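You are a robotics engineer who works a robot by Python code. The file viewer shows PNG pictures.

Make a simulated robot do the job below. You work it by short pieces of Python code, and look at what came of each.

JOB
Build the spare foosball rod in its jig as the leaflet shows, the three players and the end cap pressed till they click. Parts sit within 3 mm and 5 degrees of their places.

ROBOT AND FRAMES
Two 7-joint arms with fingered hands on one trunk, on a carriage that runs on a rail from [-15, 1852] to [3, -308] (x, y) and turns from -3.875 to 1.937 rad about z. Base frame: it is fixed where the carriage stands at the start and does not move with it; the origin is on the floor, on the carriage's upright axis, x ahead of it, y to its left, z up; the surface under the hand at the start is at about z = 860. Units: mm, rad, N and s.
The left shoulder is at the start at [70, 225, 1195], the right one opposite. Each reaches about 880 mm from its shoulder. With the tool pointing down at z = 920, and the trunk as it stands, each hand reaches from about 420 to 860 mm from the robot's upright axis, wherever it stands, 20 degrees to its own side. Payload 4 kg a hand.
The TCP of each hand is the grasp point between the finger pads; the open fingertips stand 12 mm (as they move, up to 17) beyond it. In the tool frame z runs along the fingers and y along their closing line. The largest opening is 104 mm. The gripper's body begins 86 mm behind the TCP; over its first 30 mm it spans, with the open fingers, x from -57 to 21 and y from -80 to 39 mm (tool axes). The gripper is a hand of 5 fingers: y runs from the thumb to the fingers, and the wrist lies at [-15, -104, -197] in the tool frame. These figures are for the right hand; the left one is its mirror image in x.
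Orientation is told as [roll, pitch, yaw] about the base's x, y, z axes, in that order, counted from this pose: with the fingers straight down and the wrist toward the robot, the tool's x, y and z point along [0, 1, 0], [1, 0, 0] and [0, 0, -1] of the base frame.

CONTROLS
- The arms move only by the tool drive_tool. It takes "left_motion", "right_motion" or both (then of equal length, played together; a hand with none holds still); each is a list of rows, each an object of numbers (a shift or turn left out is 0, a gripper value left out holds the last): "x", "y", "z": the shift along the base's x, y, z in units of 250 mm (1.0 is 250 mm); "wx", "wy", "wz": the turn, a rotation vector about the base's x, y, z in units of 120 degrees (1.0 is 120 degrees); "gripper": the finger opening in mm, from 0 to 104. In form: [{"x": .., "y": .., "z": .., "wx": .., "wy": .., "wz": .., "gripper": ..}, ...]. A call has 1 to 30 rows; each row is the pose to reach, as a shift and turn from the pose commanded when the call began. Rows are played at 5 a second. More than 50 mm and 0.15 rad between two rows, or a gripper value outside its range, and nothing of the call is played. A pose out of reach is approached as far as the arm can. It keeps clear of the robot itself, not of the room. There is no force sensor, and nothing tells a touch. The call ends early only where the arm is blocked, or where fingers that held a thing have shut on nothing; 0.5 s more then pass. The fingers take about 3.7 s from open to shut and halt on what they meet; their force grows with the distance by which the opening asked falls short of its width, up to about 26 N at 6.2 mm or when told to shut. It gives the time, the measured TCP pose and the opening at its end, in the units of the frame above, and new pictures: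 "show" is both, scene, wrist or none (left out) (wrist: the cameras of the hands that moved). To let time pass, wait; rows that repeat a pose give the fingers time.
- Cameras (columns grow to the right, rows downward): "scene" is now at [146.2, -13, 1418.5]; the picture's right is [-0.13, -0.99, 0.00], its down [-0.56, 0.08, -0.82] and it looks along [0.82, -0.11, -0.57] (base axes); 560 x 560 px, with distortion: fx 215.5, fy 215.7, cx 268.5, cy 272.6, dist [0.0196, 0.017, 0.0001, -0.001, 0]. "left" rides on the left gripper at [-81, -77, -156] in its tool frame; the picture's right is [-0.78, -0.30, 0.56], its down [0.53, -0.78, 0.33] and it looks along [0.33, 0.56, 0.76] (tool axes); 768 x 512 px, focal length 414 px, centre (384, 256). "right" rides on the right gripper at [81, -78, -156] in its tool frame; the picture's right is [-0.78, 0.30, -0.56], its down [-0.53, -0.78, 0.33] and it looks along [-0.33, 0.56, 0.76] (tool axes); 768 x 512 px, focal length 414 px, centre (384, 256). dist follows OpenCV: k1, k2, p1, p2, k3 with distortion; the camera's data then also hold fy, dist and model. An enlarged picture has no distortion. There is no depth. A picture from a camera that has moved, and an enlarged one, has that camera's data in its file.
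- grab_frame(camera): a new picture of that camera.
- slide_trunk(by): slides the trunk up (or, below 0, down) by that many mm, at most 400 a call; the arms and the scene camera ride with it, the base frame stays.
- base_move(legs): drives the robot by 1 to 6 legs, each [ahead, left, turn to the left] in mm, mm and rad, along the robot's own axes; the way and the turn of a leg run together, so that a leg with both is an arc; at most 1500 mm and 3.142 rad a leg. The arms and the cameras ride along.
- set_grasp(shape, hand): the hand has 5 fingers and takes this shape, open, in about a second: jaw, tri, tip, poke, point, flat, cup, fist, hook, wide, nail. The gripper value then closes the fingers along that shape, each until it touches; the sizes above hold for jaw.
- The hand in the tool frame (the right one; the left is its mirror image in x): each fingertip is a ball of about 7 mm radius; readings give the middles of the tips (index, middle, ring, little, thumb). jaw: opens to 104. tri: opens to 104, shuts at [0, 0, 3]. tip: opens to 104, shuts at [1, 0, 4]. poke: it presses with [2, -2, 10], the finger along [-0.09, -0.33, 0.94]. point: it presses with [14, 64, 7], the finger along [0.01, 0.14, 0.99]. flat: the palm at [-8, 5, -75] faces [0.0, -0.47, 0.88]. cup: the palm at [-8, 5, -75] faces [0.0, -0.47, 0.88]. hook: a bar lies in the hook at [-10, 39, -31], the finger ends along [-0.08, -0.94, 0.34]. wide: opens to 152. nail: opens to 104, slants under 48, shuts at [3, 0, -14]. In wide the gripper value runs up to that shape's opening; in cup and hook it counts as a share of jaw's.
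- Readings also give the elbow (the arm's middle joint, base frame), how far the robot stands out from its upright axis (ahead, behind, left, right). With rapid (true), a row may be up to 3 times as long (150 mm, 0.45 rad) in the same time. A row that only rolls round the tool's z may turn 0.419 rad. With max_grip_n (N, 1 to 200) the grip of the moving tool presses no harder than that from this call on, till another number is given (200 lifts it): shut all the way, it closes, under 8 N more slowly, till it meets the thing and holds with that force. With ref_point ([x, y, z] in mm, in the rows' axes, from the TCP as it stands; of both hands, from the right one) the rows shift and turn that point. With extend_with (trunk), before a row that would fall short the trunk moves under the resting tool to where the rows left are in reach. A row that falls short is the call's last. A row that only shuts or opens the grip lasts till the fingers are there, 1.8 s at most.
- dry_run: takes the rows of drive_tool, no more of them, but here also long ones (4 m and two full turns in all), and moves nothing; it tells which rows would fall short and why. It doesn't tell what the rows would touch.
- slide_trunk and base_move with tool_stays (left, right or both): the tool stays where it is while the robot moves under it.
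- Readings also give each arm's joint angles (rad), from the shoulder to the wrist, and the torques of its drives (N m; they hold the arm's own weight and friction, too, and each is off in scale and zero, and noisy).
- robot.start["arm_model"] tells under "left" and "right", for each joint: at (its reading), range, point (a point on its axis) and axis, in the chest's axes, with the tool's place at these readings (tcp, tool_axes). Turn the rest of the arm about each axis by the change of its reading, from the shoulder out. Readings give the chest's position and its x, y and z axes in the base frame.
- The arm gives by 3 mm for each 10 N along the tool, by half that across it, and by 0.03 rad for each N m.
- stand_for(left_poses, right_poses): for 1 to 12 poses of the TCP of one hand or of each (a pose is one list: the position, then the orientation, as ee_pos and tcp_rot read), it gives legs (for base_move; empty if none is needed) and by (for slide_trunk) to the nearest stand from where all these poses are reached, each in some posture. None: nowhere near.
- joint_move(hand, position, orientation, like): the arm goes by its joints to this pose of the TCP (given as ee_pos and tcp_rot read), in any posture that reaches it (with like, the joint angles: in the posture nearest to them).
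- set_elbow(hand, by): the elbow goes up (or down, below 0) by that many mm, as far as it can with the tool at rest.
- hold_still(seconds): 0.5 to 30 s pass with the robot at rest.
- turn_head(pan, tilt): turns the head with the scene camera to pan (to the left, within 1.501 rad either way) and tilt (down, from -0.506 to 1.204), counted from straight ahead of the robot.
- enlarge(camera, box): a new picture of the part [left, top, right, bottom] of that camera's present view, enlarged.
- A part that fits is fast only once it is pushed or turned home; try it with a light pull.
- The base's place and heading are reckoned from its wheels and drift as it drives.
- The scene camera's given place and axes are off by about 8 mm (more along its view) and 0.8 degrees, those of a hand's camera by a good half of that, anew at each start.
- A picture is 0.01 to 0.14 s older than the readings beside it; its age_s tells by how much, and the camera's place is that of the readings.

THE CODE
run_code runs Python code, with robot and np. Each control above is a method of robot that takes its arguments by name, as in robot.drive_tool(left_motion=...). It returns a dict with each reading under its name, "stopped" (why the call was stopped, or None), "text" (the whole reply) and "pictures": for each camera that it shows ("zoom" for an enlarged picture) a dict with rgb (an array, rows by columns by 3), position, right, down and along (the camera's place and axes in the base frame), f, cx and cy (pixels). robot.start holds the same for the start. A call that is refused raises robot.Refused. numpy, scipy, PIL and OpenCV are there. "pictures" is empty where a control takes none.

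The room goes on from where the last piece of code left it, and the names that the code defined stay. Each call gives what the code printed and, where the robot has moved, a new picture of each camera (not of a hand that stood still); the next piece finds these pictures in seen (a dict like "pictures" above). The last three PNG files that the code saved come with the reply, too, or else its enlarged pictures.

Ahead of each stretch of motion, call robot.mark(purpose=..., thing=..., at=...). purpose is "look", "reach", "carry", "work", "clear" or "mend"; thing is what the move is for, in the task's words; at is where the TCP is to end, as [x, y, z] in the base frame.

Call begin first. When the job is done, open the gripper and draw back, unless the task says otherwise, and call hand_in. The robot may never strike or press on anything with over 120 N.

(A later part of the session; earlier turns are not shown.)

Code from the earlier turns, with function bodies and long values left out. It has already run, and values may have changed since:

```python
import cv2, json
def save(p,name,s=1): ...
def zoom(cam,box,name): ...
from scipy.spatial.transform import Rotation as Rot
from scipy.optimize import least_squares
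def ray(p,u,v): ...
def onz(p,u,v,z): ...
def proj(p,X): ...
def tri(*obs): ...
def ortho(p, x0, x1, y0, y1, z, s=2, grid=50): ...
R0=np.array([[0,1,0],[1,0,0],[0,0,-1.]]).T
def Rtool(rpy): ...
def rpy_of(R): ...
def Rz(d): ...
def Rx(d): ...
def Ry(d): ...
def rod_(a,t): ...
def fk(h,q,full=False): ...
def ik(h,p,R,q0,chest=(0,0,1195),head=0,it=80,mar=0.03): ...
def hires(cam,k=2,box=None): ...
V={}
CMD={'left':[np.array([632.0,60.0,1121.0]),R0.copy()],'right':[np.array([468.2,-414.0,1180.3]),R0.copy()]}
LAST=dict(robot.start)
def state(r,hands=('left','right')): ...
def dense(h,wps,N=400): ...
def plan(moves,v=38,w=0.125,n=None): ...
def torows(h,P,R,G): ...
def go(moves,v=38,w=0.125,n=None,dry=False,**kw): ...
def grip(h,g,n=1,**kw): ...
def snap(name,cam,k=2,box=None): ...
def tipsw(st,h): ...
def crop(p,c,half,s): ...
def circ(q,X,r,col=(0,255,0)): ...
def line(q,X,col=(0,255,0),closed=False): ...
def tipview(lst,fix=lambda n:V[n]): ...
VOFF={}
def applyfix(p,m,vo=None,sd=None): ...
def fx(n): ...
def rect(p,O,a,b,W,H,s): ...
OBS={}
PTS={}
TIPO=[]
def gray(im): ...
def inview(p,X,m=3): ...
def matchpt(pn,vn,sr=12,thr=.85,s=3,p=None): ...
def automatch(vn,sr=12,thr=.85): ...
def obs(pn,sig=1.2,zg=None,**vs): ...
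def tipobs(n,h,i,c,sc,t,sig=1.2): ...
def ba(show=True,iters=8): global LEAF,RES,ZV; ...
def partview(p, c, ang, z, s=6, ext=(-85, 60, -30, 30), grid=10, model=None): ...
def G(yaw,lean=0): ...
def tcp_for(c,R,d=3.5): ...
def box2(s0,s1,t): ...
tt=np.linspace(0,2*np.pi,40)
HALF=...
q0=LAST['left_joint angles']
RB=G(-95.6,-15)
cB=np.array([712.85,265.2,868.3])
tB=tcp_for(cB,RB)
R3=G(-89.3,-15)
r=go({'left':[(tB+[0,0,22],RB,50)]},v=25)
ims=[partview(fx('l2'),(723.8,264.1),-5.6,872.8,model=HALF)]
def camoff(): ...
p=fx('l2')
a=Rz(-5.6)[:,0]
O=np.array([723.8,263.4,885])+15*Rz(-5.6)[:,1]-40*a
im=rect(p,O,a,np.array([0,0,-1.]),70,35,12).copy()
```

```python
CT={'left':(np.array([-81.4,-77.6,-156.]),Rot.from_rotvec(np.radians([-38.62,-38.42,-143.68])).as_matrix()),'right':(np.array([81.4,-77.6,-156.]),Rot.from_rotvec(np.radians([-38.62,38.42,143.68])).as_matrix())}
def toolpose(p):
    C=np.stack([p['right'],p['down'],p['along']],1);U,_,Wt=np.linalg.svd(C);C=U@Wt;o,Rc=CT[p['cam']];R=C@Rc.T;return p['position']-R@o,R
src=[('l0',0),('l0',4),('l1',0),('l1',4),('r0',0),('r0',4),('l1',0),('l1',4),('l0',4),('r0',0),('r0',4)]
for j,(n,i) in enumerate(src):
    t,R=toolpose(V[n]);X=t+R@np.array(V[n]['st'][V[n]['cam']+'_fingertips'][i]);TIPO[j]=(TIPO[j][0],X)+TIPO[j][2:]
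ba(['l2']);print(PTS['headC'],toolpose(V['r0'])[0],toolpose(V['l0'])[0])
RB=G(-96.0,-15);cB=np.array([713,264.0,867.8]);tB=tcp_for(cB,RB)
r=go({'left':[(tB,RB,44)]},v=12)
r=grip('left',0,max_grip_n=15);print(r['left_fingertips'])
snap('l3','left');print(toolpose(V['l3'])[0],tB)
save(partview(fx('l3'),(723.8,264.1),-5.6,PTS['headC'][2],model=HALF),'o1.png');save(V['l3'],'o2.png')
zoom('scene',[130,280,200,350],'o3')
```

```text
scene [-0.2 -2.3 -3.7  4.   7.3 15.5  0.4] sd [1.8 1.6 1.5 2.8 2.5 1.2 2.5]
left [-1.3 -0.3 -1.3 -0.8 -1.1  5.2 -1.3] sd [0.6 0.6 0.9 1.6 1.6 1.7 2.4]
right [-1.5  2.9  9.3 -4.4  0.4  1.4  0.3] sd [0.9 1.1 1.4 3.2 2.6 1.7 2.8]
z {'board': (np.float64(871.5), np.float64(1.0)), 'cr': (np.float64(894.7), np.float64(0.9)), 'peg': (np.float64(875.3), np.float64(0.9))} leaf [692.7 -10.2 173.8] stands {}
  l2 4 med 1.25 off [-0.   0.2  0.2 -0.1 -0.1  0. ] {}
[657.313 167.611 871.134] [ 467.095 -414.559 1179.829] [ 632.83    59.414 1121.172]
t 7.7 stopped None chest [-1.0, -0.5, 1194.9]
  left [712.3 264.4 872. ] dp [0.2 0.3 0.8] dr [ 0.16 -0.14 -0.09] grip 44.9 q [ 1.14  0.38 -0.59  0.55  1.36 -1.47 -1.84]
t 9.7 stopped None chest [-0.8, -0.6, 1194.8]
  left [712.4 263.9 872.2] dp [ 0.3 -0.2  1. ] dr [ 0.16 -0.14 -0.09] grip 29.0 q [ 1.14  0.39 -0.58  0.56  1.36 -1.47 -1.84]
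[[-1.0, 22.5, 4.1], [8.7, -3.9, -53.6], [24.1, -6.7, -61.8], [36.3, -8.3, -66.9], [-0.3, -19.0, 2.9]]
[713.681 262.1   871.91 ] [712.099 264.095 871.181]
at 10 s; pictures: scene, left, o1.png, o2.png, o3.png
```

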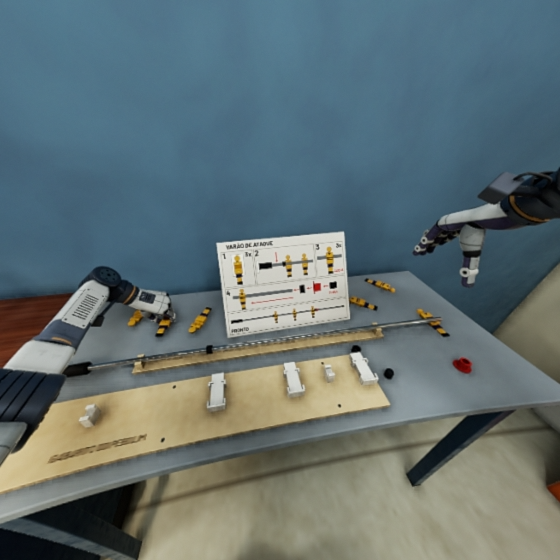

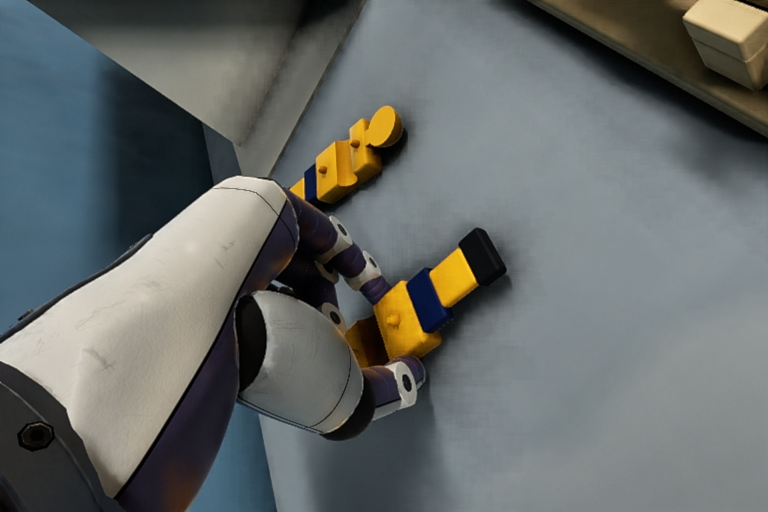

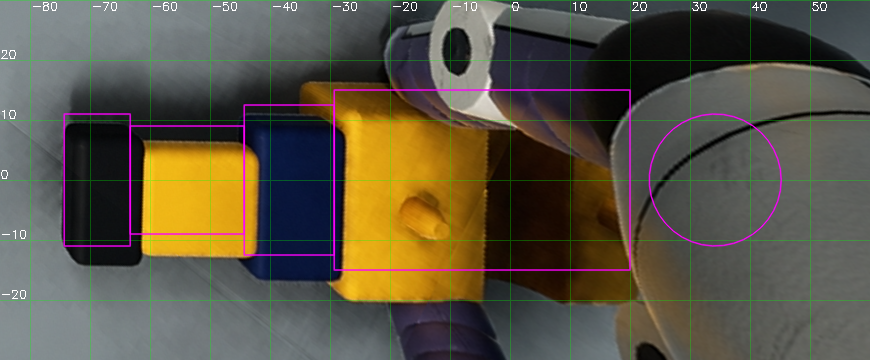

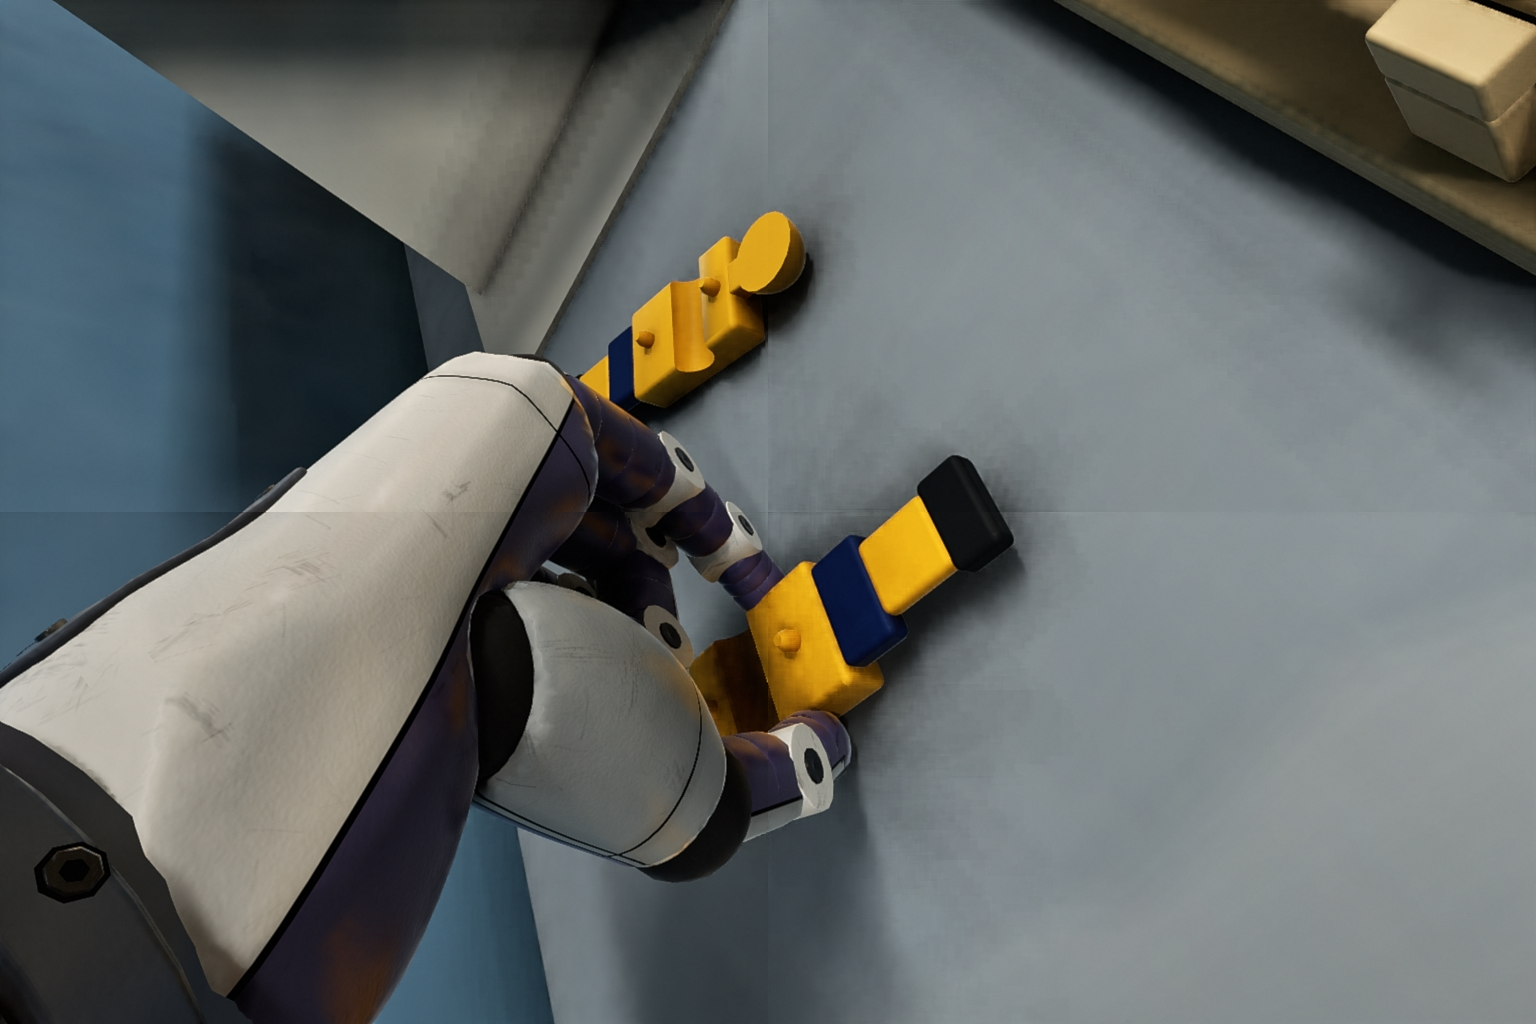

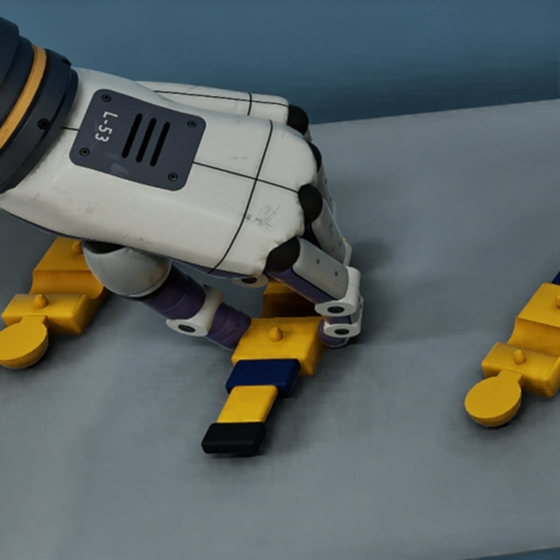

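```python
print(PTS['n3w'],PTS['scr2'],PTS['scr3'])
zW=PTS['n3w'][2];JA=np.degrees(np.arctan2(PTS['scr3'][0]-PTS['scr2'][0],PTS['scr2'][1]-PTS['scr3'][1]));print(JA)
def rbox(s0,s1,t0,t1): return np.array([[s0,t0],[s1,t0],[s1,t1],[s0,t1],[s0,t0]],float)
NEST=[box2(-35.8,-30.8,20.5)]+[rbox(a,b,k*c,k*d) for k in(1,-1) for a,b,c,d in((-30.8,-20.2,16.6,21.2),(15,21.5,16.6,21.2),(21.5,25,9.7,21.2))]
snap('s2','scene',6,[190,335,400,428]);V['s2']['grp']='s1'
NP={1:(436,72),2:(438,-117),3:(438.3,-305.6)}
e=(-45,55,-30,30)
ims=[partview(fx('s2'),NP[i],JA,zW,8,e,model=NEST) for i in(1,2,3)]+[partview(fx('n3b'),NP[3],JA,zW,8,e,model=NEST)]
save(np.vstack([np.hstack(ims[:2]),np.hstack(ims[2:])]),'o1.png');print(V['s2']['position'],V['s2']['along'],V['s1']['position'],V['s1']['along']);camoff()
```

```text
[ 404.158 -306.21   890.906] [473.042 184.762 871.458] [ 477.304 -210.941  871.453]
0.6170912113389369
[ 145.9  -13.3 1418.6] [ 0.817 -0.11  -0.566] [ 146.2  -12.9 1418.5] [ 0.817 -0.11  -0.566]
l0 read [ -83.   -77.3 -156. ] [ -38.67  -38.42 -143.54] fk [ -81.5  -76.4 -155.7]
r0 read [  80.5  -78.6 -154.7] [-38.43  38.28 143.68] fk [  81.3  -77.9 -155.5]
l1 read [ -81.8  -78.3 -154.4] [ -38.72  -38.5  -143.63] cmd [ -81.3  -77.6 -156. ] [ -38.67  -38.35 -143.79] fk [ -80.8  -77.8 -155.5]
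l2 read [ -82.2  -78.  -154.5] [ -38.6   -38.56 -143.8 ] cmd [ -81.7  -77.9 -155.8] [ -38.84  -38.71 -143.77] fk [ -80.9  -78.4 -154.9]
l3 read [ -80.1  -76.  -155.3] [ -38.67  -38.47 -143.7 ] cmd [ -79.7  -75.6 -156.2] [ -38.71  -38.26 -143.55] fk [ -78.6  -76.7 -155.1]
at 10 s; pictures: o1.png
```

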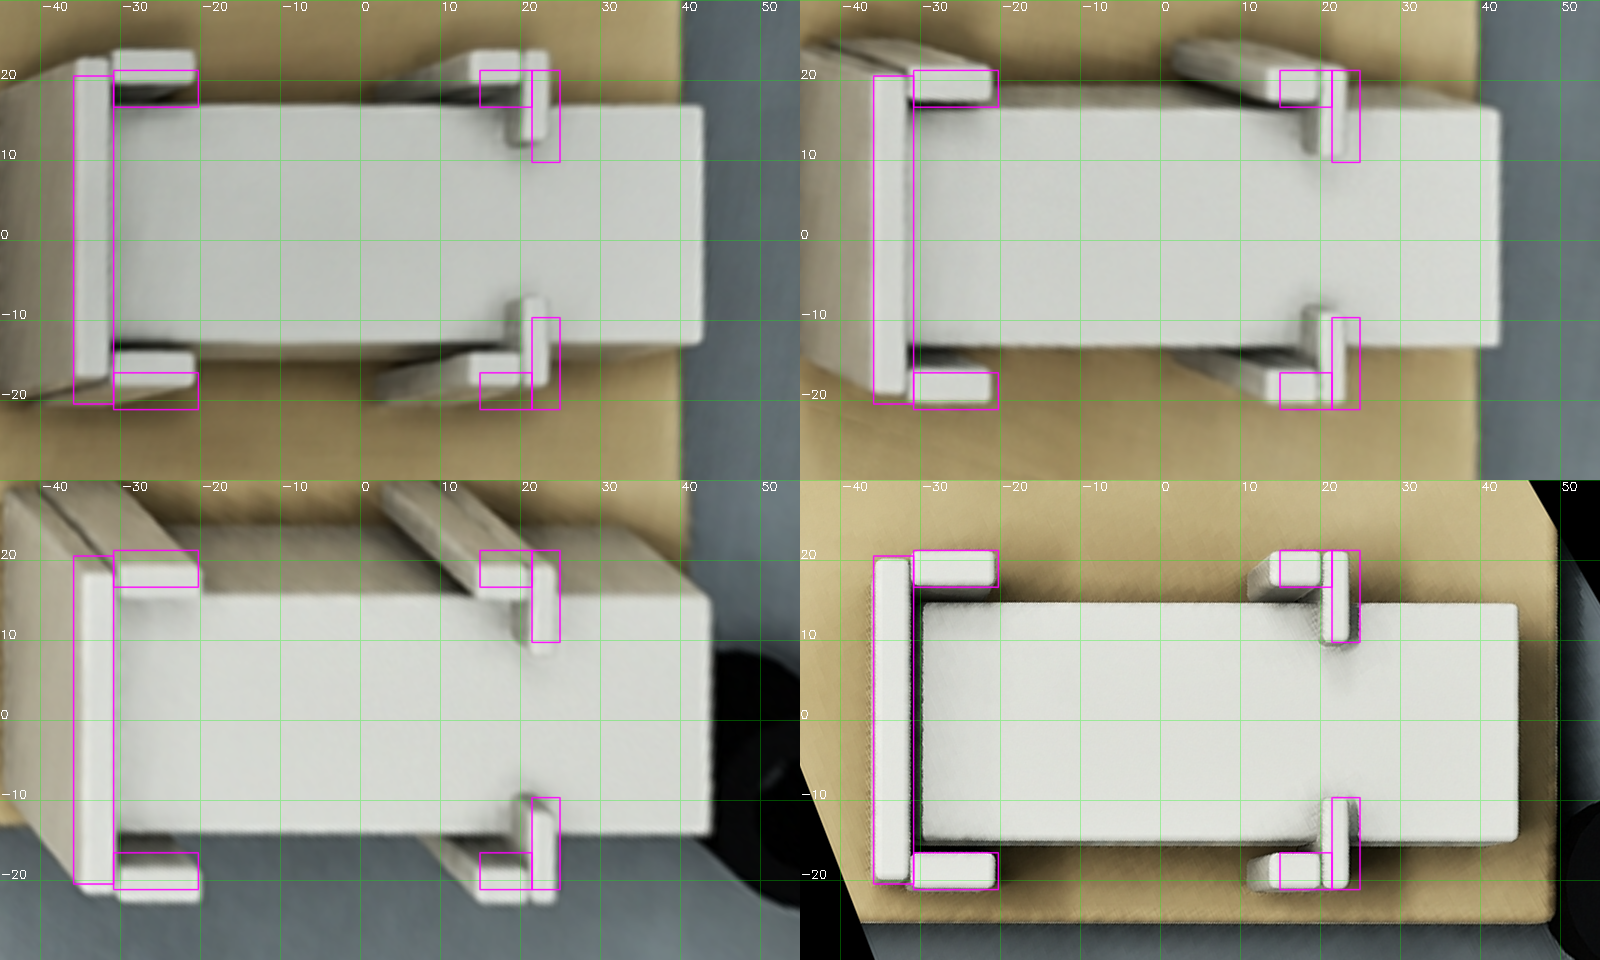

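```python
import inspect,types
NEST=[box2(-34.8,-30.3,20.2)]+[rbox(a,b,k*c,k*d) for k in(1,-1) for a,b,c,d in((-30.3,-20,16.5,21),(14.7,21.1,16.5,21),(21.1,24.5,9.7,21))]
NP={1:np.array((433.8,74.4)),2:np.array((435.6,-115.9)),3:np.array((437.3,-305.7))};JA=.55;zW=893.2;zP=889.2
ba.__code__=ba.__code__.replace(co_consts=tuple((.8,.8,.8,1.5,1.5,1.5) if c==(.4,.4,.4,.7,.7,.7) else c for c in ba.__code__.co_consts))
print([c for c in ba.__code__.co_consts if isinstance(c,tuple)])
obs('headC',l3=(765,252));obs('cr1f',2.5,l3=(1451,42));obs('pegC1',l3=(643,334));obs('pegC2',l3=(707,281))
OBS.pop(('s1','n3w'));OBS.pop(('r0','n3w'));PTS.pop('n3w')
ba(['l0','l1','l2','l3'])
save(partview(fx('l3'),(723.8,264.1),-5.6,PTS['headC'][2],model=HALF),'o1.png')
R3=G(-90+JA+.8,-15);c3=np.r_[NP[3]+[-11,2.0],zP+8.6];t3=tcp_for(c3,R3)
robot.mark(purpose='carry',thing='first back half of a player',at=t3.tolist())
r=go({'left':[(tB+[-8,0,55],),((590,190,965),G(-94,-15)),((440,-200,960),R3),(t3+[0,0,20],R3)]})
snap('l4','left');snap('s4','scene',6,[270,335,400,428]);save(V['l4'],'o2.png');save(V['s4'],'o3.png')
```

```text
[(), ('rcond',), (2.5, 2.5, 5, 5, 5, 5, 3), (0.8, 0.8, 0.8, 1.5, 1.5, 1.5), (8, 8, 15), ('axis',), (0, 0, 1.0), (True,)]
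scene [ 0.3 -2.2 -3.9  4.4  6.8 15.9  0.7] sd [1.9 1.7 1.6 3.1 2.6 1.3 2.5]
left [-1.1 -0.4 -1.7 -0.2 -1.9  5.4 -0.4] sd [0.6 0.7 1.  1.9 2.1 2.  2.5]
right [-1.6  2.9  9.5 -4.6  0.6  1.3  0.3] sd [0.9 1.1 1.5 3.4 2.9 2.1 2.8]
z {'board': (np.float64(871.3), np.float64(1.1)), 'cr': (np.float64(894.5), np.float64(1.1)), 'peg': (np.float64(875.6), np.float64(1.0))} leaf [692.5 -10.1 173.5] stands {}
  l0 31 med 0.09 off [-0.3 -0.3 -0.  -0.3  0.5  0.8] {}
  l1 23 med 0.15 off [ 0.6 -0.4 -0.4  0.1 -0.6 -1.1] {}
  l2 4 med 1.16 off [ 0.5 -0.   0.2 -0.6 -0.5 -0.6] {}
  l3 4 med 0.85 off [-0.9  0.9  0.4  0.4  0.4  0.6] {}
t 14.9 stopped None chest [-0.6, -0.4, 1195.1]
  left [ 424.4 -304.9  923.1] dp [-1.  -1.2  1.9] dr [ 0.12 -0.18 -0.1 ] grip 28.0 q [ 1.22 -0.26 -1.46  1.38  0.92 -1.05  0.01]
at 15 s; pictures: scene, left, o1.png, o2.png, o3.png
```

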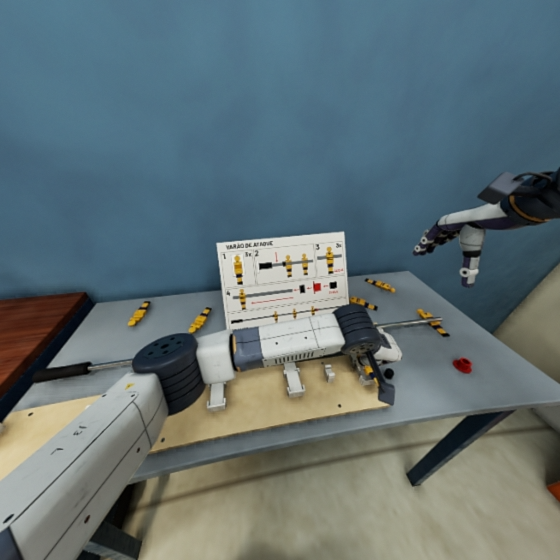

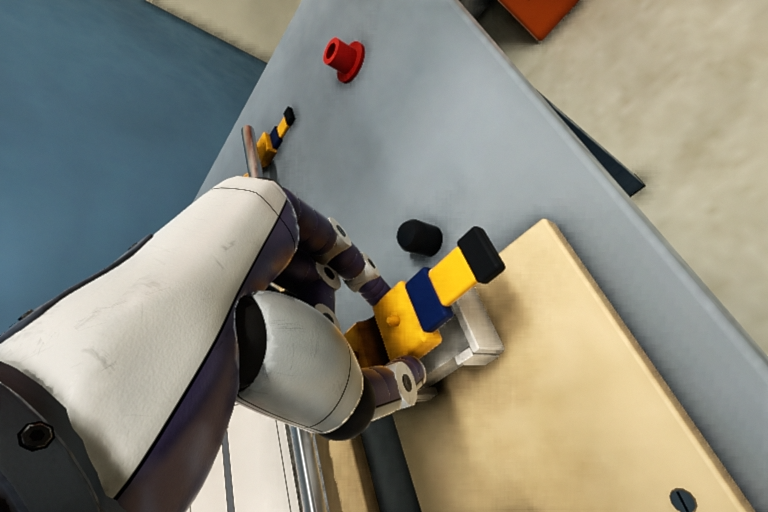

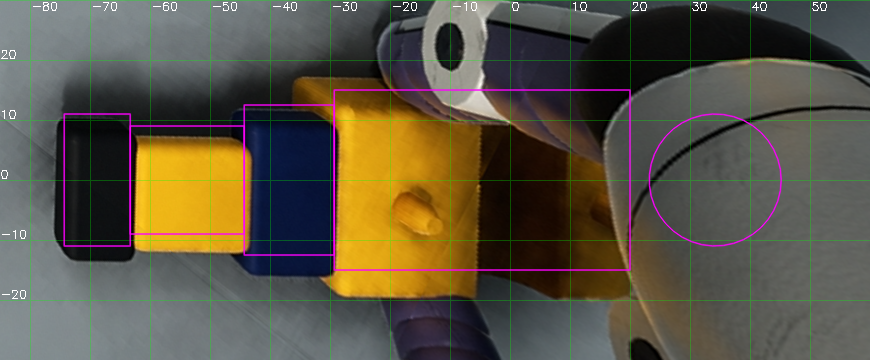

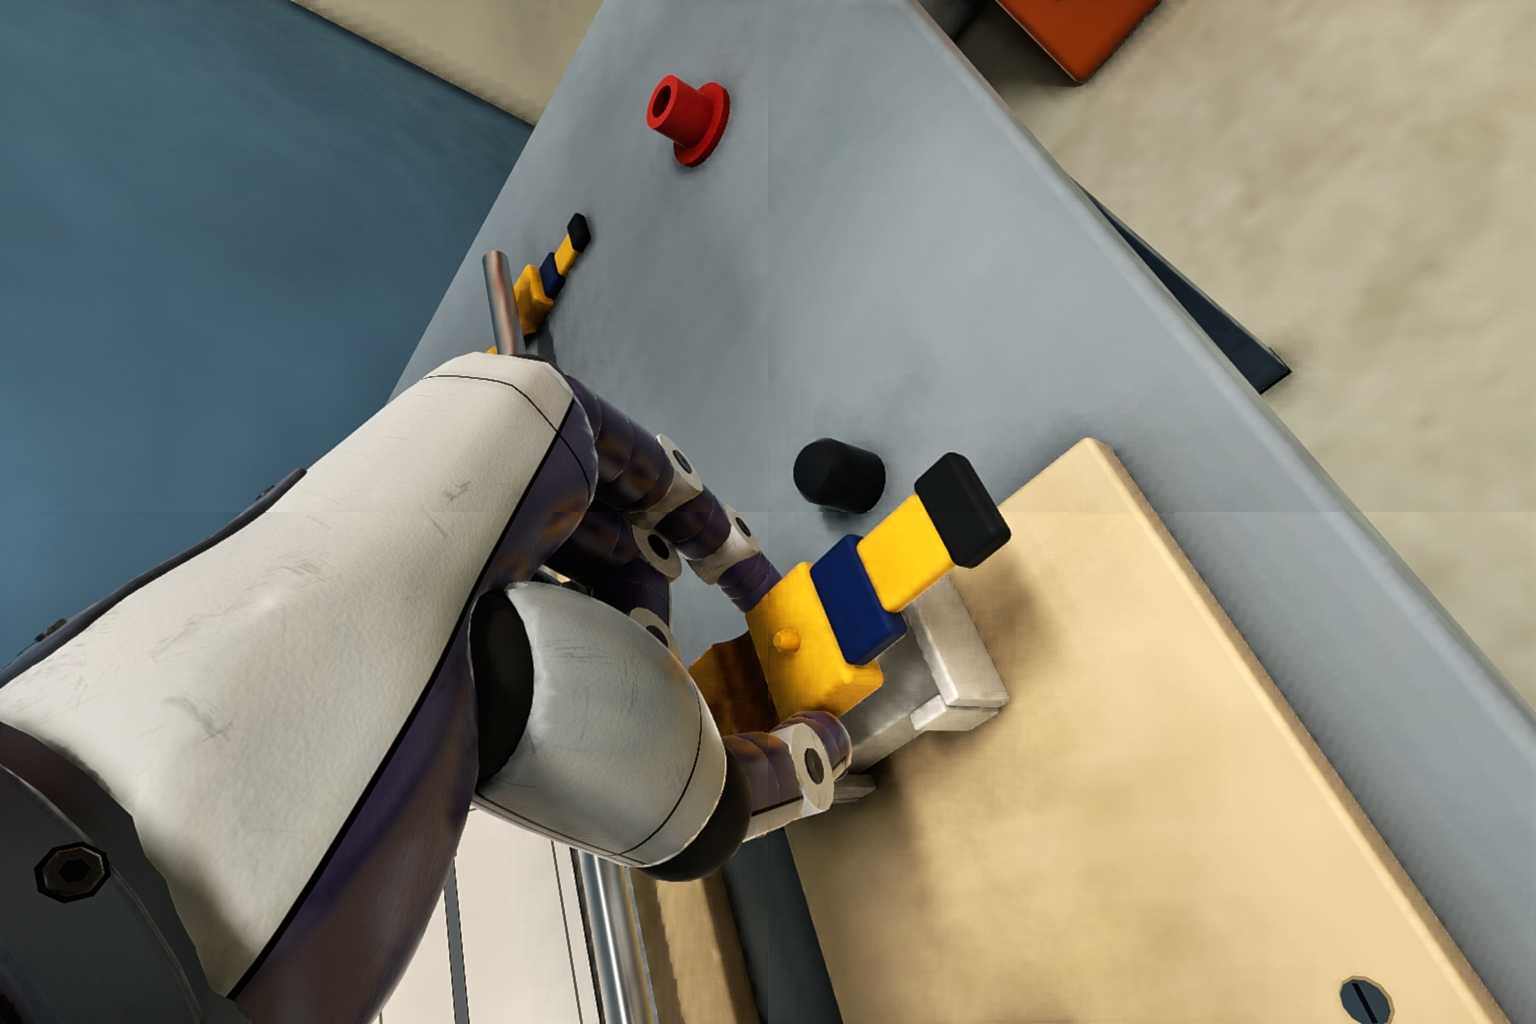

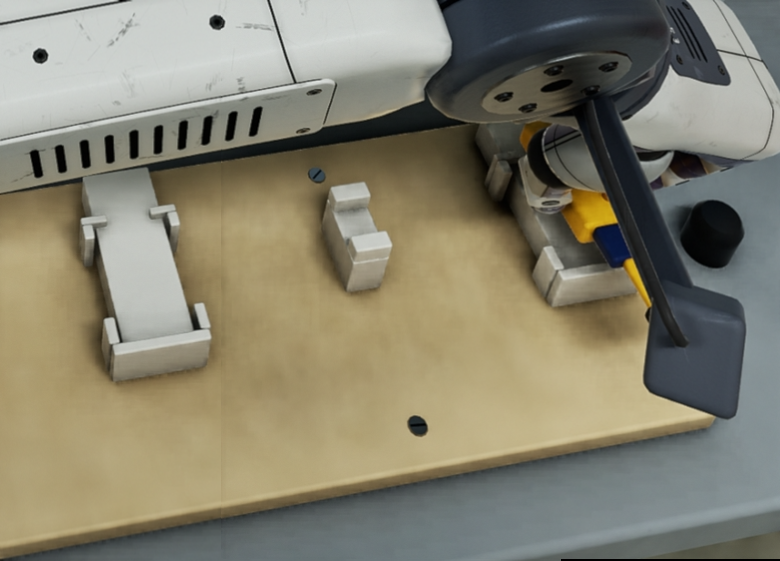

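```python
from scipy.spatial import ConvexHull
obs('scr4',zg='board',s1=(1337,727),l4=(1366,1001));obs('brdc',2.5,l4=(1089,434));obs('beartop',l4=(662,101),s1=(1830,543));obs('n3g',l4=(928,713),n3b=(152,356),s4=(551,259))
ba(['l4','s4','s1','n3b']);print(PTS['n3g'],PTS['beartop'])
_d=np.array([(np.cos(a)*np.cos(b),np.sin(a)*np.cos(b),np.sin(b)) for a in np.radians([0,22.5,45,67.5,90]) for b in np.radians([0,22.5,45,67.5])]+[(0,0,1)])
def rb(x0,x1,y0,y1,z0,z1,r):
    return np.vstack([np.array([(x0+r,x1-r)[i],(y0+r,y1-r)[j],(z0+r,z1-r)[k]])+r*_d*[2*i-1,2*j-1,2*k-1] for i in(0,1) for j in(0,1) for k in(0,1)])
_h=np.array([(np.cos(a)*np.cos(b),np.sin(a)*np.cos(b),-np.sin(b)) for a in np.radians(np.arange(0,360,10)) for b in np.radians(np.arange(0,90,10))])
HP=np.array([-29.3,20,15,12,-44.3,12.5,8,-63.3,9,5.5,-74.3,11,7,34.2,11,1.5])
def halfm(P=None,sg=1):
    P=HP if P is None else P;r=P[15]
    L=[(rb(P[0],-5,-P[2],P[2],-P[3],0,r),'y'),(rb(5,P[1],-P[2],P[2],-P[3],0,r),'y'),(rb(P[4],P[0],-P[5],P[5],-P[6],0,r),'b'),(rb(P[7],P[4],-P[8],P[8],-P[9],0,r*.8),'y'),(rb(P[10],P[7],-P[11],P[11],-P[12],0,r),'k'),(_h*P[14]+[P[13],0,0],'y')]
    return [(a*[1,1,sg],c) for a,c in L]
halfok=lambda X:(np.abs(X[:,0])>9)&~((X[:,0]>17)&(X[:,0]<27)&(np.abs(X[:,1])<9))
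def colok(c,k):
    R,Gc,B=c[...,0],c[...,1],c[...,2];mx=c.max(-1);mn=c.min(-1)
    return {'y':(R>1.8*B)&(R>60),'b':(B>1.5*R)&(B>1.3*Gc),'k':(mx<62)&(mx-mn<16),'w':(mn>95)&(mx-mn<.2*mx),'r':(R>2*Gc)&(R>50),'a':mx>-1}[k]
def sil(p,M,t,R,step=5,ok=None):
    out=[];o=(p['position']-t)@R;eq=[ConvexHull(a).equations for a,_ in M]
    for k,(a,c) in enumerate(M):
        uv=proj(p,a@R.T+t);hv=ConvexHull(uv).vertices;A=hv;B=np.roll(hv,-1);d=uv[B]-uv[A];L=np.linalg.norm(d,axis=1);cs=np.r_[0,np.cumsum(L)]
        s=np.arange(step/2,cs[-1],step);i=np.searchsorted(cs,s)-1;w=(s-cs[i])/L[i];X=a[A[i]]*(1-w[:,None])+a[B[i]]*w[:,None];n=np.c_[d[i,1],-d[i,0]]/L[i,None]
        keep=np.ones(len(X),bool) if ok is None else ok(X)
        D=o-X;D/=np.linalg.norm(D,axis=1)[:,None]
        for j,E in enumerate(eq):
            if j==k:continue
            f0=X@E[:,:3].T+E[:,3]-.5;fd=D@E[:,:3].T;tt_=-f0/np.where(np.abs(fd)<1e-9,1e-9,fd)
            keep&=~(np.maximum(np.where(fd<0,tt_,-1e9).max(1),0)<np.where(fd>0,tt_,1e9).min(1))
        out.append((k,A[i][keep],B[i][keep],w[keep],n[keep],c))
    return out
def edges(p,u,n,c,L):
    if len(u)==0:return np.zeros(0),np.zeros(0,bool)
    s=np.arange(-L-4,L+4.01,.5);tg=np.c_[-n[:,1],n[:,0]];pr=0
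    for k in(-1.5,0,1.5):
        q=(u[:,None]+s[None,:,None]*n[:,None]+k*tg[:,None]-.5).astype(np.float32);pr=pr+cv2.remap(p['rgb'],q[...,0],q[...,1],cv2.INTER_LINEAR).astype(float)/3
    g=np.linalg.norm(pr[:,10:-6]-pr[:,6:-10],axis=2);ins=pr[:,2:-14];ss=s[8:-8]
    pk=np.zeros_like(g,bool);pk[:,1:-1]=(g[:,1:-1]>=g[:,:-2])&(g[:,1:-1]>=g[:,2:])
    sc=np.minimum(g,70)*pk*colok(ins,c)*np.exp(-.5*(ss/L)**2)
    if c in 'ybkr': sc=sc*~colok(pr[:,15:-1],c)
    i=sc.argmax(1);ar=np.arange(len(u));good=sc[ar,i]>12;i=np.clip(i,1,g.shape[1]-2)
    den=g[ar,i-1]-2*g[ar,i]+g[ar,i+1];h,w=p['rgb'].shape[:2]
    return ss[i]+.25*(g[ar,i-1]-g[ar,i+1])/np.where(den<-1e-6,den,-1e9),good&(u[:,0]>L)&(u[:,0]<w-L)&(u[:,1]>L)&(u[:,1]<h-L)
def fit(ps,mf,t,R,sig=(5,5,5,5,5,5),P=None,Psig=None,ok=None,Ls=(2.5,2,1.5,1,.8,.8),pr=True):
    t0=np.array(t,float);x=np.zeros(6+(0 if P is None else len(P)));S=np.r_[sig,[] if P is None else Psig]
    def un(x): return t0+x[:3],Rot.from_rotvec(np.radians(x[3:6])).as_matrix()@R,(mf() if P is None else mf(P+x[6:]))
    for Lm in Ls:
        t_,R_,M=un(x);C=[]
        for p in ps:
            k_=p['f']/((t_-p['position'])@p['along'])
            for k,A,B,w,n,c in sil(p,M,t_,R_,max(3,k_*1.2),ok):
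                u=proj(p,(M[k][0][A]*(1-w[:,None])+M[k][0][B]*w[:,None])@R_.T+t_);d,g=edges(p,u,n,c,max(2.5,round(Lm*k_)))
                if p.get('mask') is not None: g&=p['mask'](u)
                C.append((p,k,A[g],B[g],w[g,None],n[g],(u+d[:,None]*n)[g],.5+.15*k_))
        def f(x):
            t_,R_,M=un(x);r=np.concatenate([((proj(p,(M[k][0][A]*(1-w)+M[k][0][B]*w)@R_.T+t_)-u)*n).sum(1)/s for p,k,A,B,w,n,u,s in C])
            c=max(1,Lm*1.2);return np.r_[np.sign(r)*c*np.sqrt(np.log1p((r/c)**2))*.5,x/S]
        so=least_squares(f,x,method='lm',diff_step=None,max_nfev=200);x=so.x
    t_,R_,M=un(x);sd=np.sqrt(np.diag(np.linalg.inv(so.jac.T@so.jac)));global FC;FC=C
    if pr:print('pos',t_.round(2),'rpy',Rot.from_matrix(R_).as_euler('xyz',degrees=True).round(2),'sd',sd[:6].round(2),'n',len(so.fun)-len(x),'rms',round(2*np.sqrt(np.mean(so.fun[:-len(x)]**2)),2))
    return (t_,R_) if P is None else (t_,R_,P+x[6:])
def draw(p,items,half=70,size=600,c=None,pts=True):
    c=np.array(items[0][1] if c is None else c);k=p['f']/((c-p['position'])@p['along']);hp=int(half*k);q=crop(p,proj(p,c),hp,size/2/hp)
    for (M,t,R),col in zip(items,[(255,0,255),(0,255,255),(0,255,0),(255,255,0)]):
        for k,A,B,w,n,_ in sil(q,M,t,R,4):
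            for u in proj(q,(M[k][0][A]*(1-w[:,None])+M[k][0][B]*w[:,None])@R.T+t): cv2.circle(q['rgb'],tuple(np.round((u-.5)*16).astype(int).tolist()),10,col,-1,cv2.LINE_AA,4)
    return cv2.resize(q['rgb'],(size,size))
ps=[fx(n) for n in('h1','l2','l3','s1')]
tC,RC,HP1=fit(ps,halfm,(689,153,871.2),Rz(154.5),(3,3,3,.1,.1,3),HP,np.r_[.05,np.ones(14)*1.5,.3],halfok);print(HP1.round(2))
tb,Rb,HP2=fit([fx('l2'),fx('l1'),fx('s1')],halfm,(723.8,263.5,871.2),Rz(-6),(3,3,3,.1,.1,3),HP1,np.r_[.05,np.ones(14)*.3,.1],halfok);print(HP2.round(2))
save(np.hstack([draw(ps[0],[(halfm(HP2),tC,RC)],80),draw(ps[1],[(halfm(HP2),tC,RC)],60),draw(ps[1],[(halfm(HP2),tb,Rb)],70)]),'o1.png')
```

```text
scene [ 0.2 -2.  -3.7  4.8  6.9 15.7  0.5] sd [1.6 1.7 1.5 2.9 2.2 1.3 2.5]
left [-1.  -0.5 -1.7 -0.5 -2.3  4.9 -0.2] sd [0.6 0.6 1.  1.8 1.9 1.7 2.5]
right [-1.7  2.7  9.1 -5.2  0.9  1.6  0.5] sd [0.9 1.  1.5 3.1 2.9 2.1 2.8]
z {'board': (np.float64(871.3), np.float64(1.0)), 'cr': (np.float64(894.6), np.float64(1.0)), 'peg': (np.float64(875.8), np.float64(1.0))} leaf [692.5 -10.2 173.5] stands {}
  l4 4 med 0.21 off [-0.1 -0.2 -0.1 -0.3  0.1  0.4] {}
  n3b 1 med 0.00 off [ 0.1  0.2  0.1 -0.1 -0.1 -0.2] {}
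  s1 72 med 0.14 off [ 0.   0.  -0.2 -0.4  0.3 -0.1] {}
  s4 1 med 0.27 off [ 0.1 -0.2  0.2 -0.5 -0.4 -0.1] {}
[ 412.298 -286.897  893.08 ] [ 422.337 -587.615  883.25 ]
pos [689.13 152.25 872.34] rpy [  0.01   0.03 154.8 ] sd [0.17 0.1  0.1  0.1  0.09 0.09] n 554 rms 0.52
[-29.3   20.7   15.69  13.46 -43.99  12.43   7.71 -63.06   8.48   6.05 -73.95  10.42   6.89  34.51  11.08   1.49]
pos [723.92 263.41 872.3 ] rpy [ 0.01 -0.01 -5.83] sd [0.19 0.13 0.2  0.1  0.09 0.13] n 353 rms 0.71
[-29.3   20.49  15.81  13.39 -43.89  12.53   7.54 -63.02   8.56   6.09 -74.12  10.51   6.99  34.61  11.05   1.52]
at 15 s; pictures: o1.png
```

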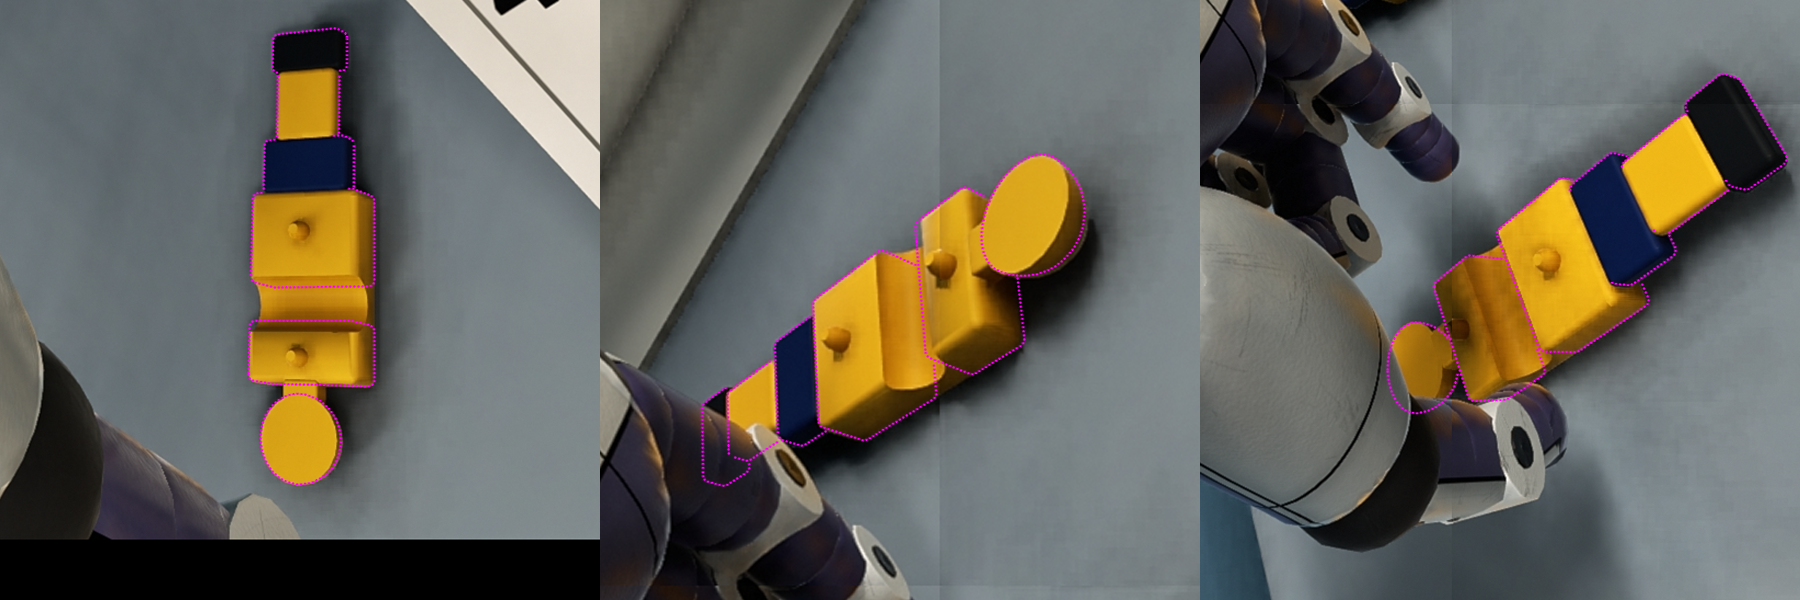

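```python
HP=HP2.copy()
t_,R_=fit([fx('l3')],halfm,(724,260.5,872.3),Rz(-7),(3,3,3,4,4,4),ok=halfok)
def carry(p1,p2,t,R):
    C1=np.stack([p1['right'],p1['down'],p1['along']],1);C2=np.stack([p2['right'],p2['down'],p2['along']],1);D=C2@C1.T
    return p2['position']+D@(t-p1['position']),D@R
t4,R4=carry(fx('l3'),fx('l4'),t_,R_);print(t4)
fit([fx('l4')],halfm,t4,R4,(3,3,3,4,4,4),ok=halfok)
t4,R4=fit([fx('l4'),fx('s4')],halfm,t4,R4,(3,3,3,4,4,4),ok=halfok)
e=(-45,55,-30,30)
a=np.vstack([partview(fx(n),NP[3],JA,zW,6,e,model=NEST) for n in('l4','s4')])
save(np.hstack([draw(fx('l4'),[(halfm(),t4,R4)],60,720,c=t4-[25,0,0]),draw(fx('s4'),[(halfm(),t4,R4)],70,720,c=t4-[20,0,0]),a]),'o1.png')
print(LAST['left_fingertips'],toolpose(V['l4'])[0]+VOFF['l4'][:3],CMD['left'][0])
```

```text
pos [723.27 260.15 872.92] rpy [ 1.78  0.47 -6.66] sd [0.28 0.26 0.39 0.71 0.5  0.35] n 163 rms 0.35
[ 436.469 -306.688  923.185]
pos [ 436.52 -306.46  923.08] rpy [1.16 0.79 1.3 ] sd [0.32 0.27 0.4  0.84 0.47 0.34] n 169 rms 0.59
pos [ 436.71 -306.77  923.02] rpy [2.18 0.51 1.35] sd [0.31 0.28 0.42 0.73 0.37 0.28] n 227 rms 0.73
[[-0.1, 21.9, 4.3], [9.1, -2.5, -58.8], [25.5, -4.0, -65.6], [36.7, -4.7, -71.8], [-0.3, -19.0, 2.9]] [ 425.615 -305.08   922.466] [ 425.394 -303.721  921.181]
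at 15 s; pictures: none, as the robot has not moved
```

View /workdir/runs/start0/o1.png

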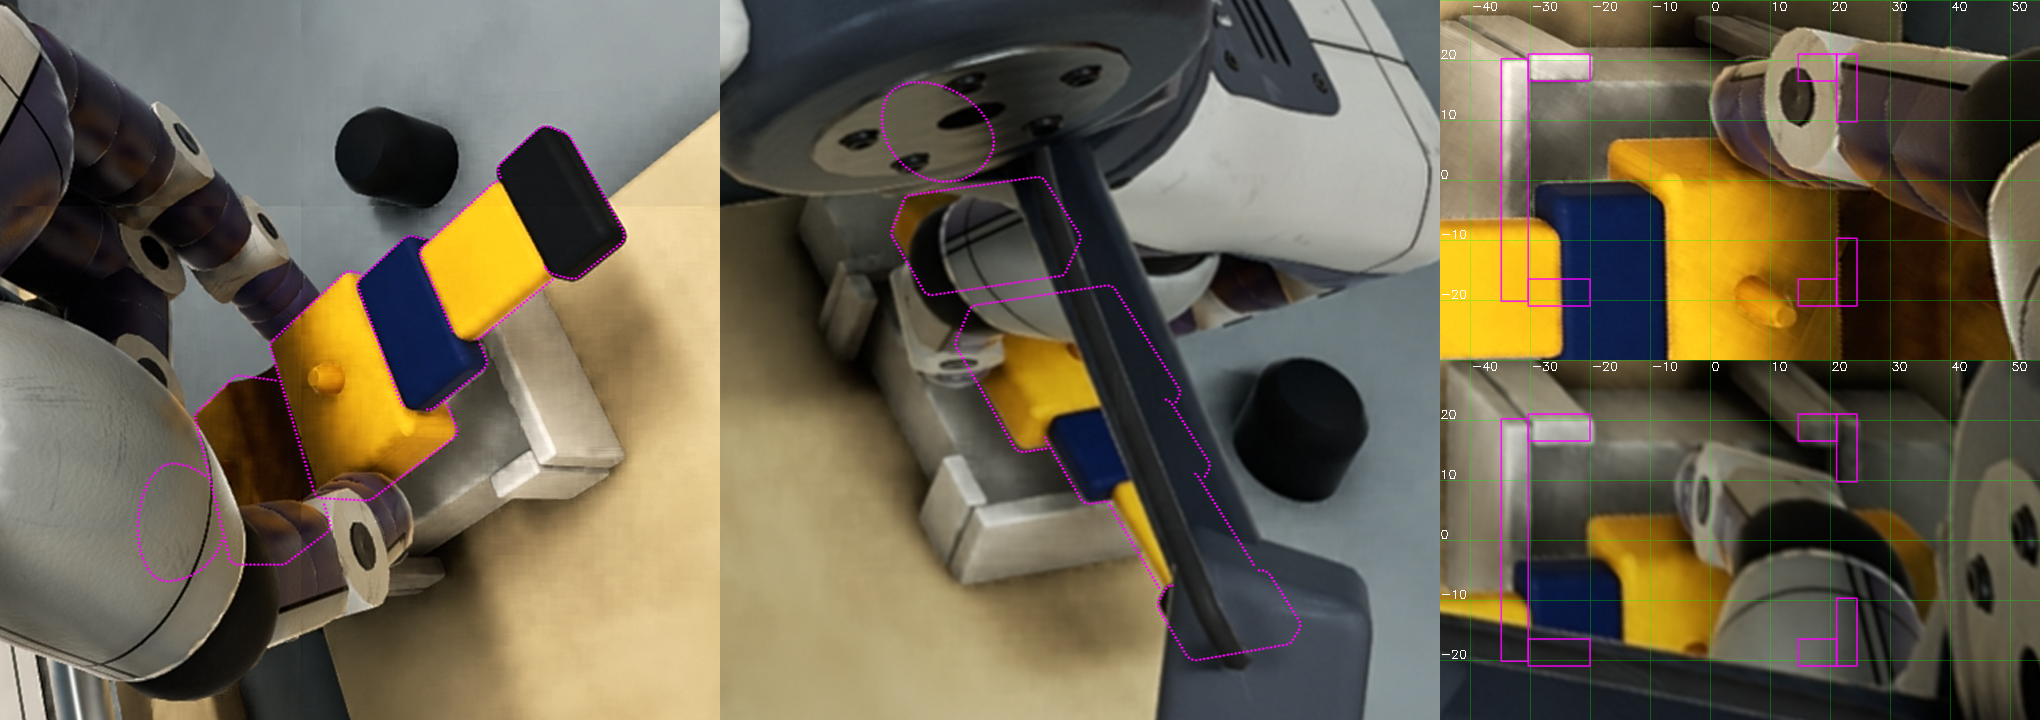

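```python
def goal(h,t,R,tg,Rg):
    D=Rg@R.T;return np.array(tg,float)+D@(CMD[h][0]-t),D@CMD[h][1]
tg=np.r_[NP[3]+[-.2,0],907.8]
r=go({'left':[goal('left',np.array([436.6,-306.6,923.05]),Rot.from_euler('xyz',[1.5,.6,1.3],degrees=True).as_matrix(),tg,Rz(JA))]},v=10)
snap('l5','left');snap('s5','scene',6,[305,335,398,428])
t5,R5=carry(fx('l4'),fx('l5'),t4,R4);t5,R5=fit([fx('l5')],halfm,t5,R5,(.5,.5,.5,1,1,1),ok=halfok)
a=np.vstack([partview(fx(n),NP[3],JA,zW,6,e,model=NEST) for n in('l5','s5')])
save(np.hstack([draw(fx('l5'),[(halfm(),t5,R5)],60,720,c=t5-[25,0,0]),a]),'o1.png');print(toolpose(V['l5'])[0],CMD['left'][0])
```

```text
t 16.1 stopped None chest [0.3, -0.3, 1193.8]
  left [ 426.6 -302.1  906.4] dp [0.6 0.6 0.7] dr [0.12 0.19 0.24] grip 28.5 q [ 1.24 -0.23 -1.53  1.39  0.93 -0.96  0.04]
pos [ 437.35 -304.32  905.97] rpy [0.56 0.49 0.1 ] sd [0.23 0.21 0.27 0.6  0.34 0.27] n 163 rms 0.51
[ 426.393 -302.834  905.438] [ 425.954 -302.728  905.733]
at 16 s; pictures: scene, left, o1.png
```

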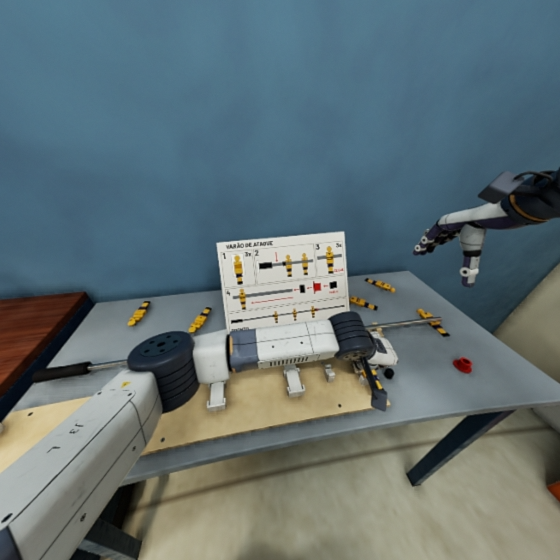

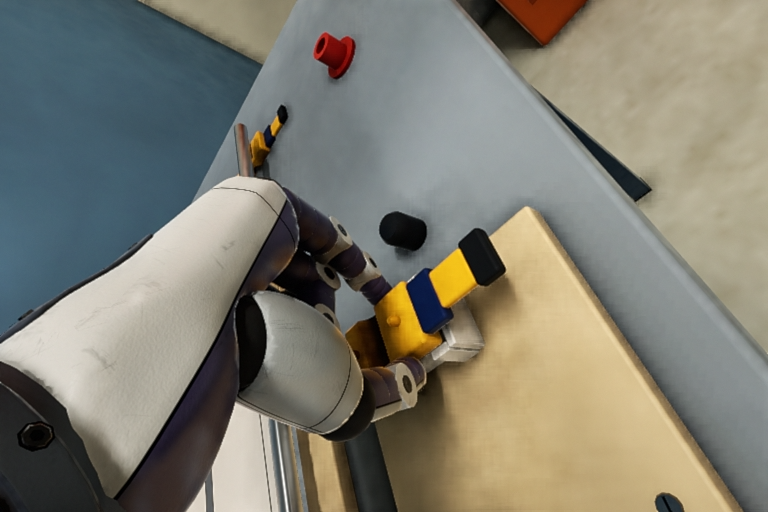

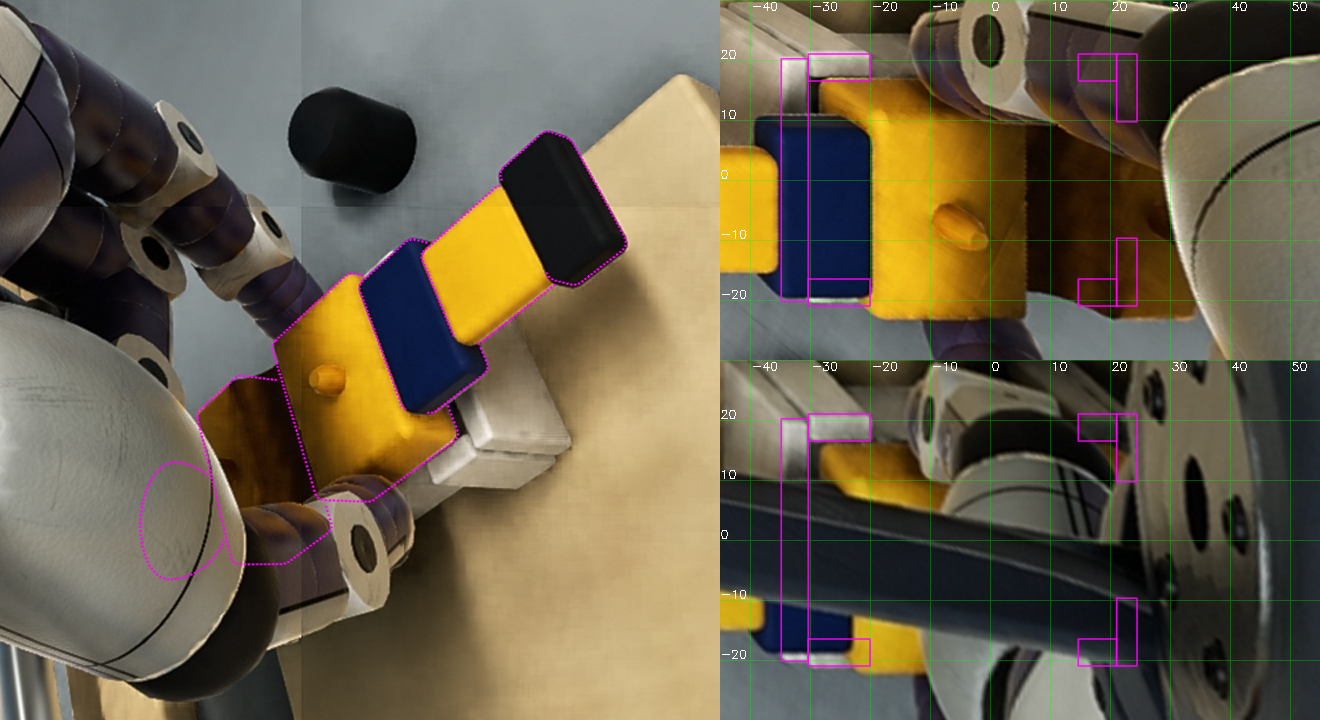

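```python
c=CMD['left'][0]
r=go({'left':[(c+[0,-.8,-1.5],),(c+[0,-.8,-5.8],)]},v=4)
snap('l6','left');snap('s6','scene',6,[305,335,398,428])
t6,R6=carry(fx('l5'),fx('l6'),t5,R5);t6,R6=fit([fx('l6')],halfm,t6,R6,(1,1,1,2,2,2),ok=halfok)
a=np.vstack([partview(fx(n),NP[3],JA,zW,6,e,model=NEST) for n in('l6','s6')])
save(np.hstack([draw(fx('l6'),[(halfm(),t6,R6)],60,720,c=t6-[25,0,0]),a]),'o1.png');print(toolpose(V['l6'])[0],CMD['left'][0])
```

```text
t 17.6 stopped None chest [-0.0, -0.1, 1193.8]
  left [ 426.3 -305.   902. ] dp [ 0.3 -1.5  2.1] dr [0.12 0.07 0.25] grip 29.5 q [ 1.23 -0.24 -1.54  1.38  0.92 -0.96  0.04]
pos [ 438.3  -305.51  901.86] rpy [-0.01  1.11 -0.64] sd [0.3  0.3  0.36 0.75 0.43 0.29] n 158 rms 0.52
[ 427.415 -303.932  900.712] [ 425.954 -303.528  899.933]
at 18 s; pictures: scene, left, o1.png
```

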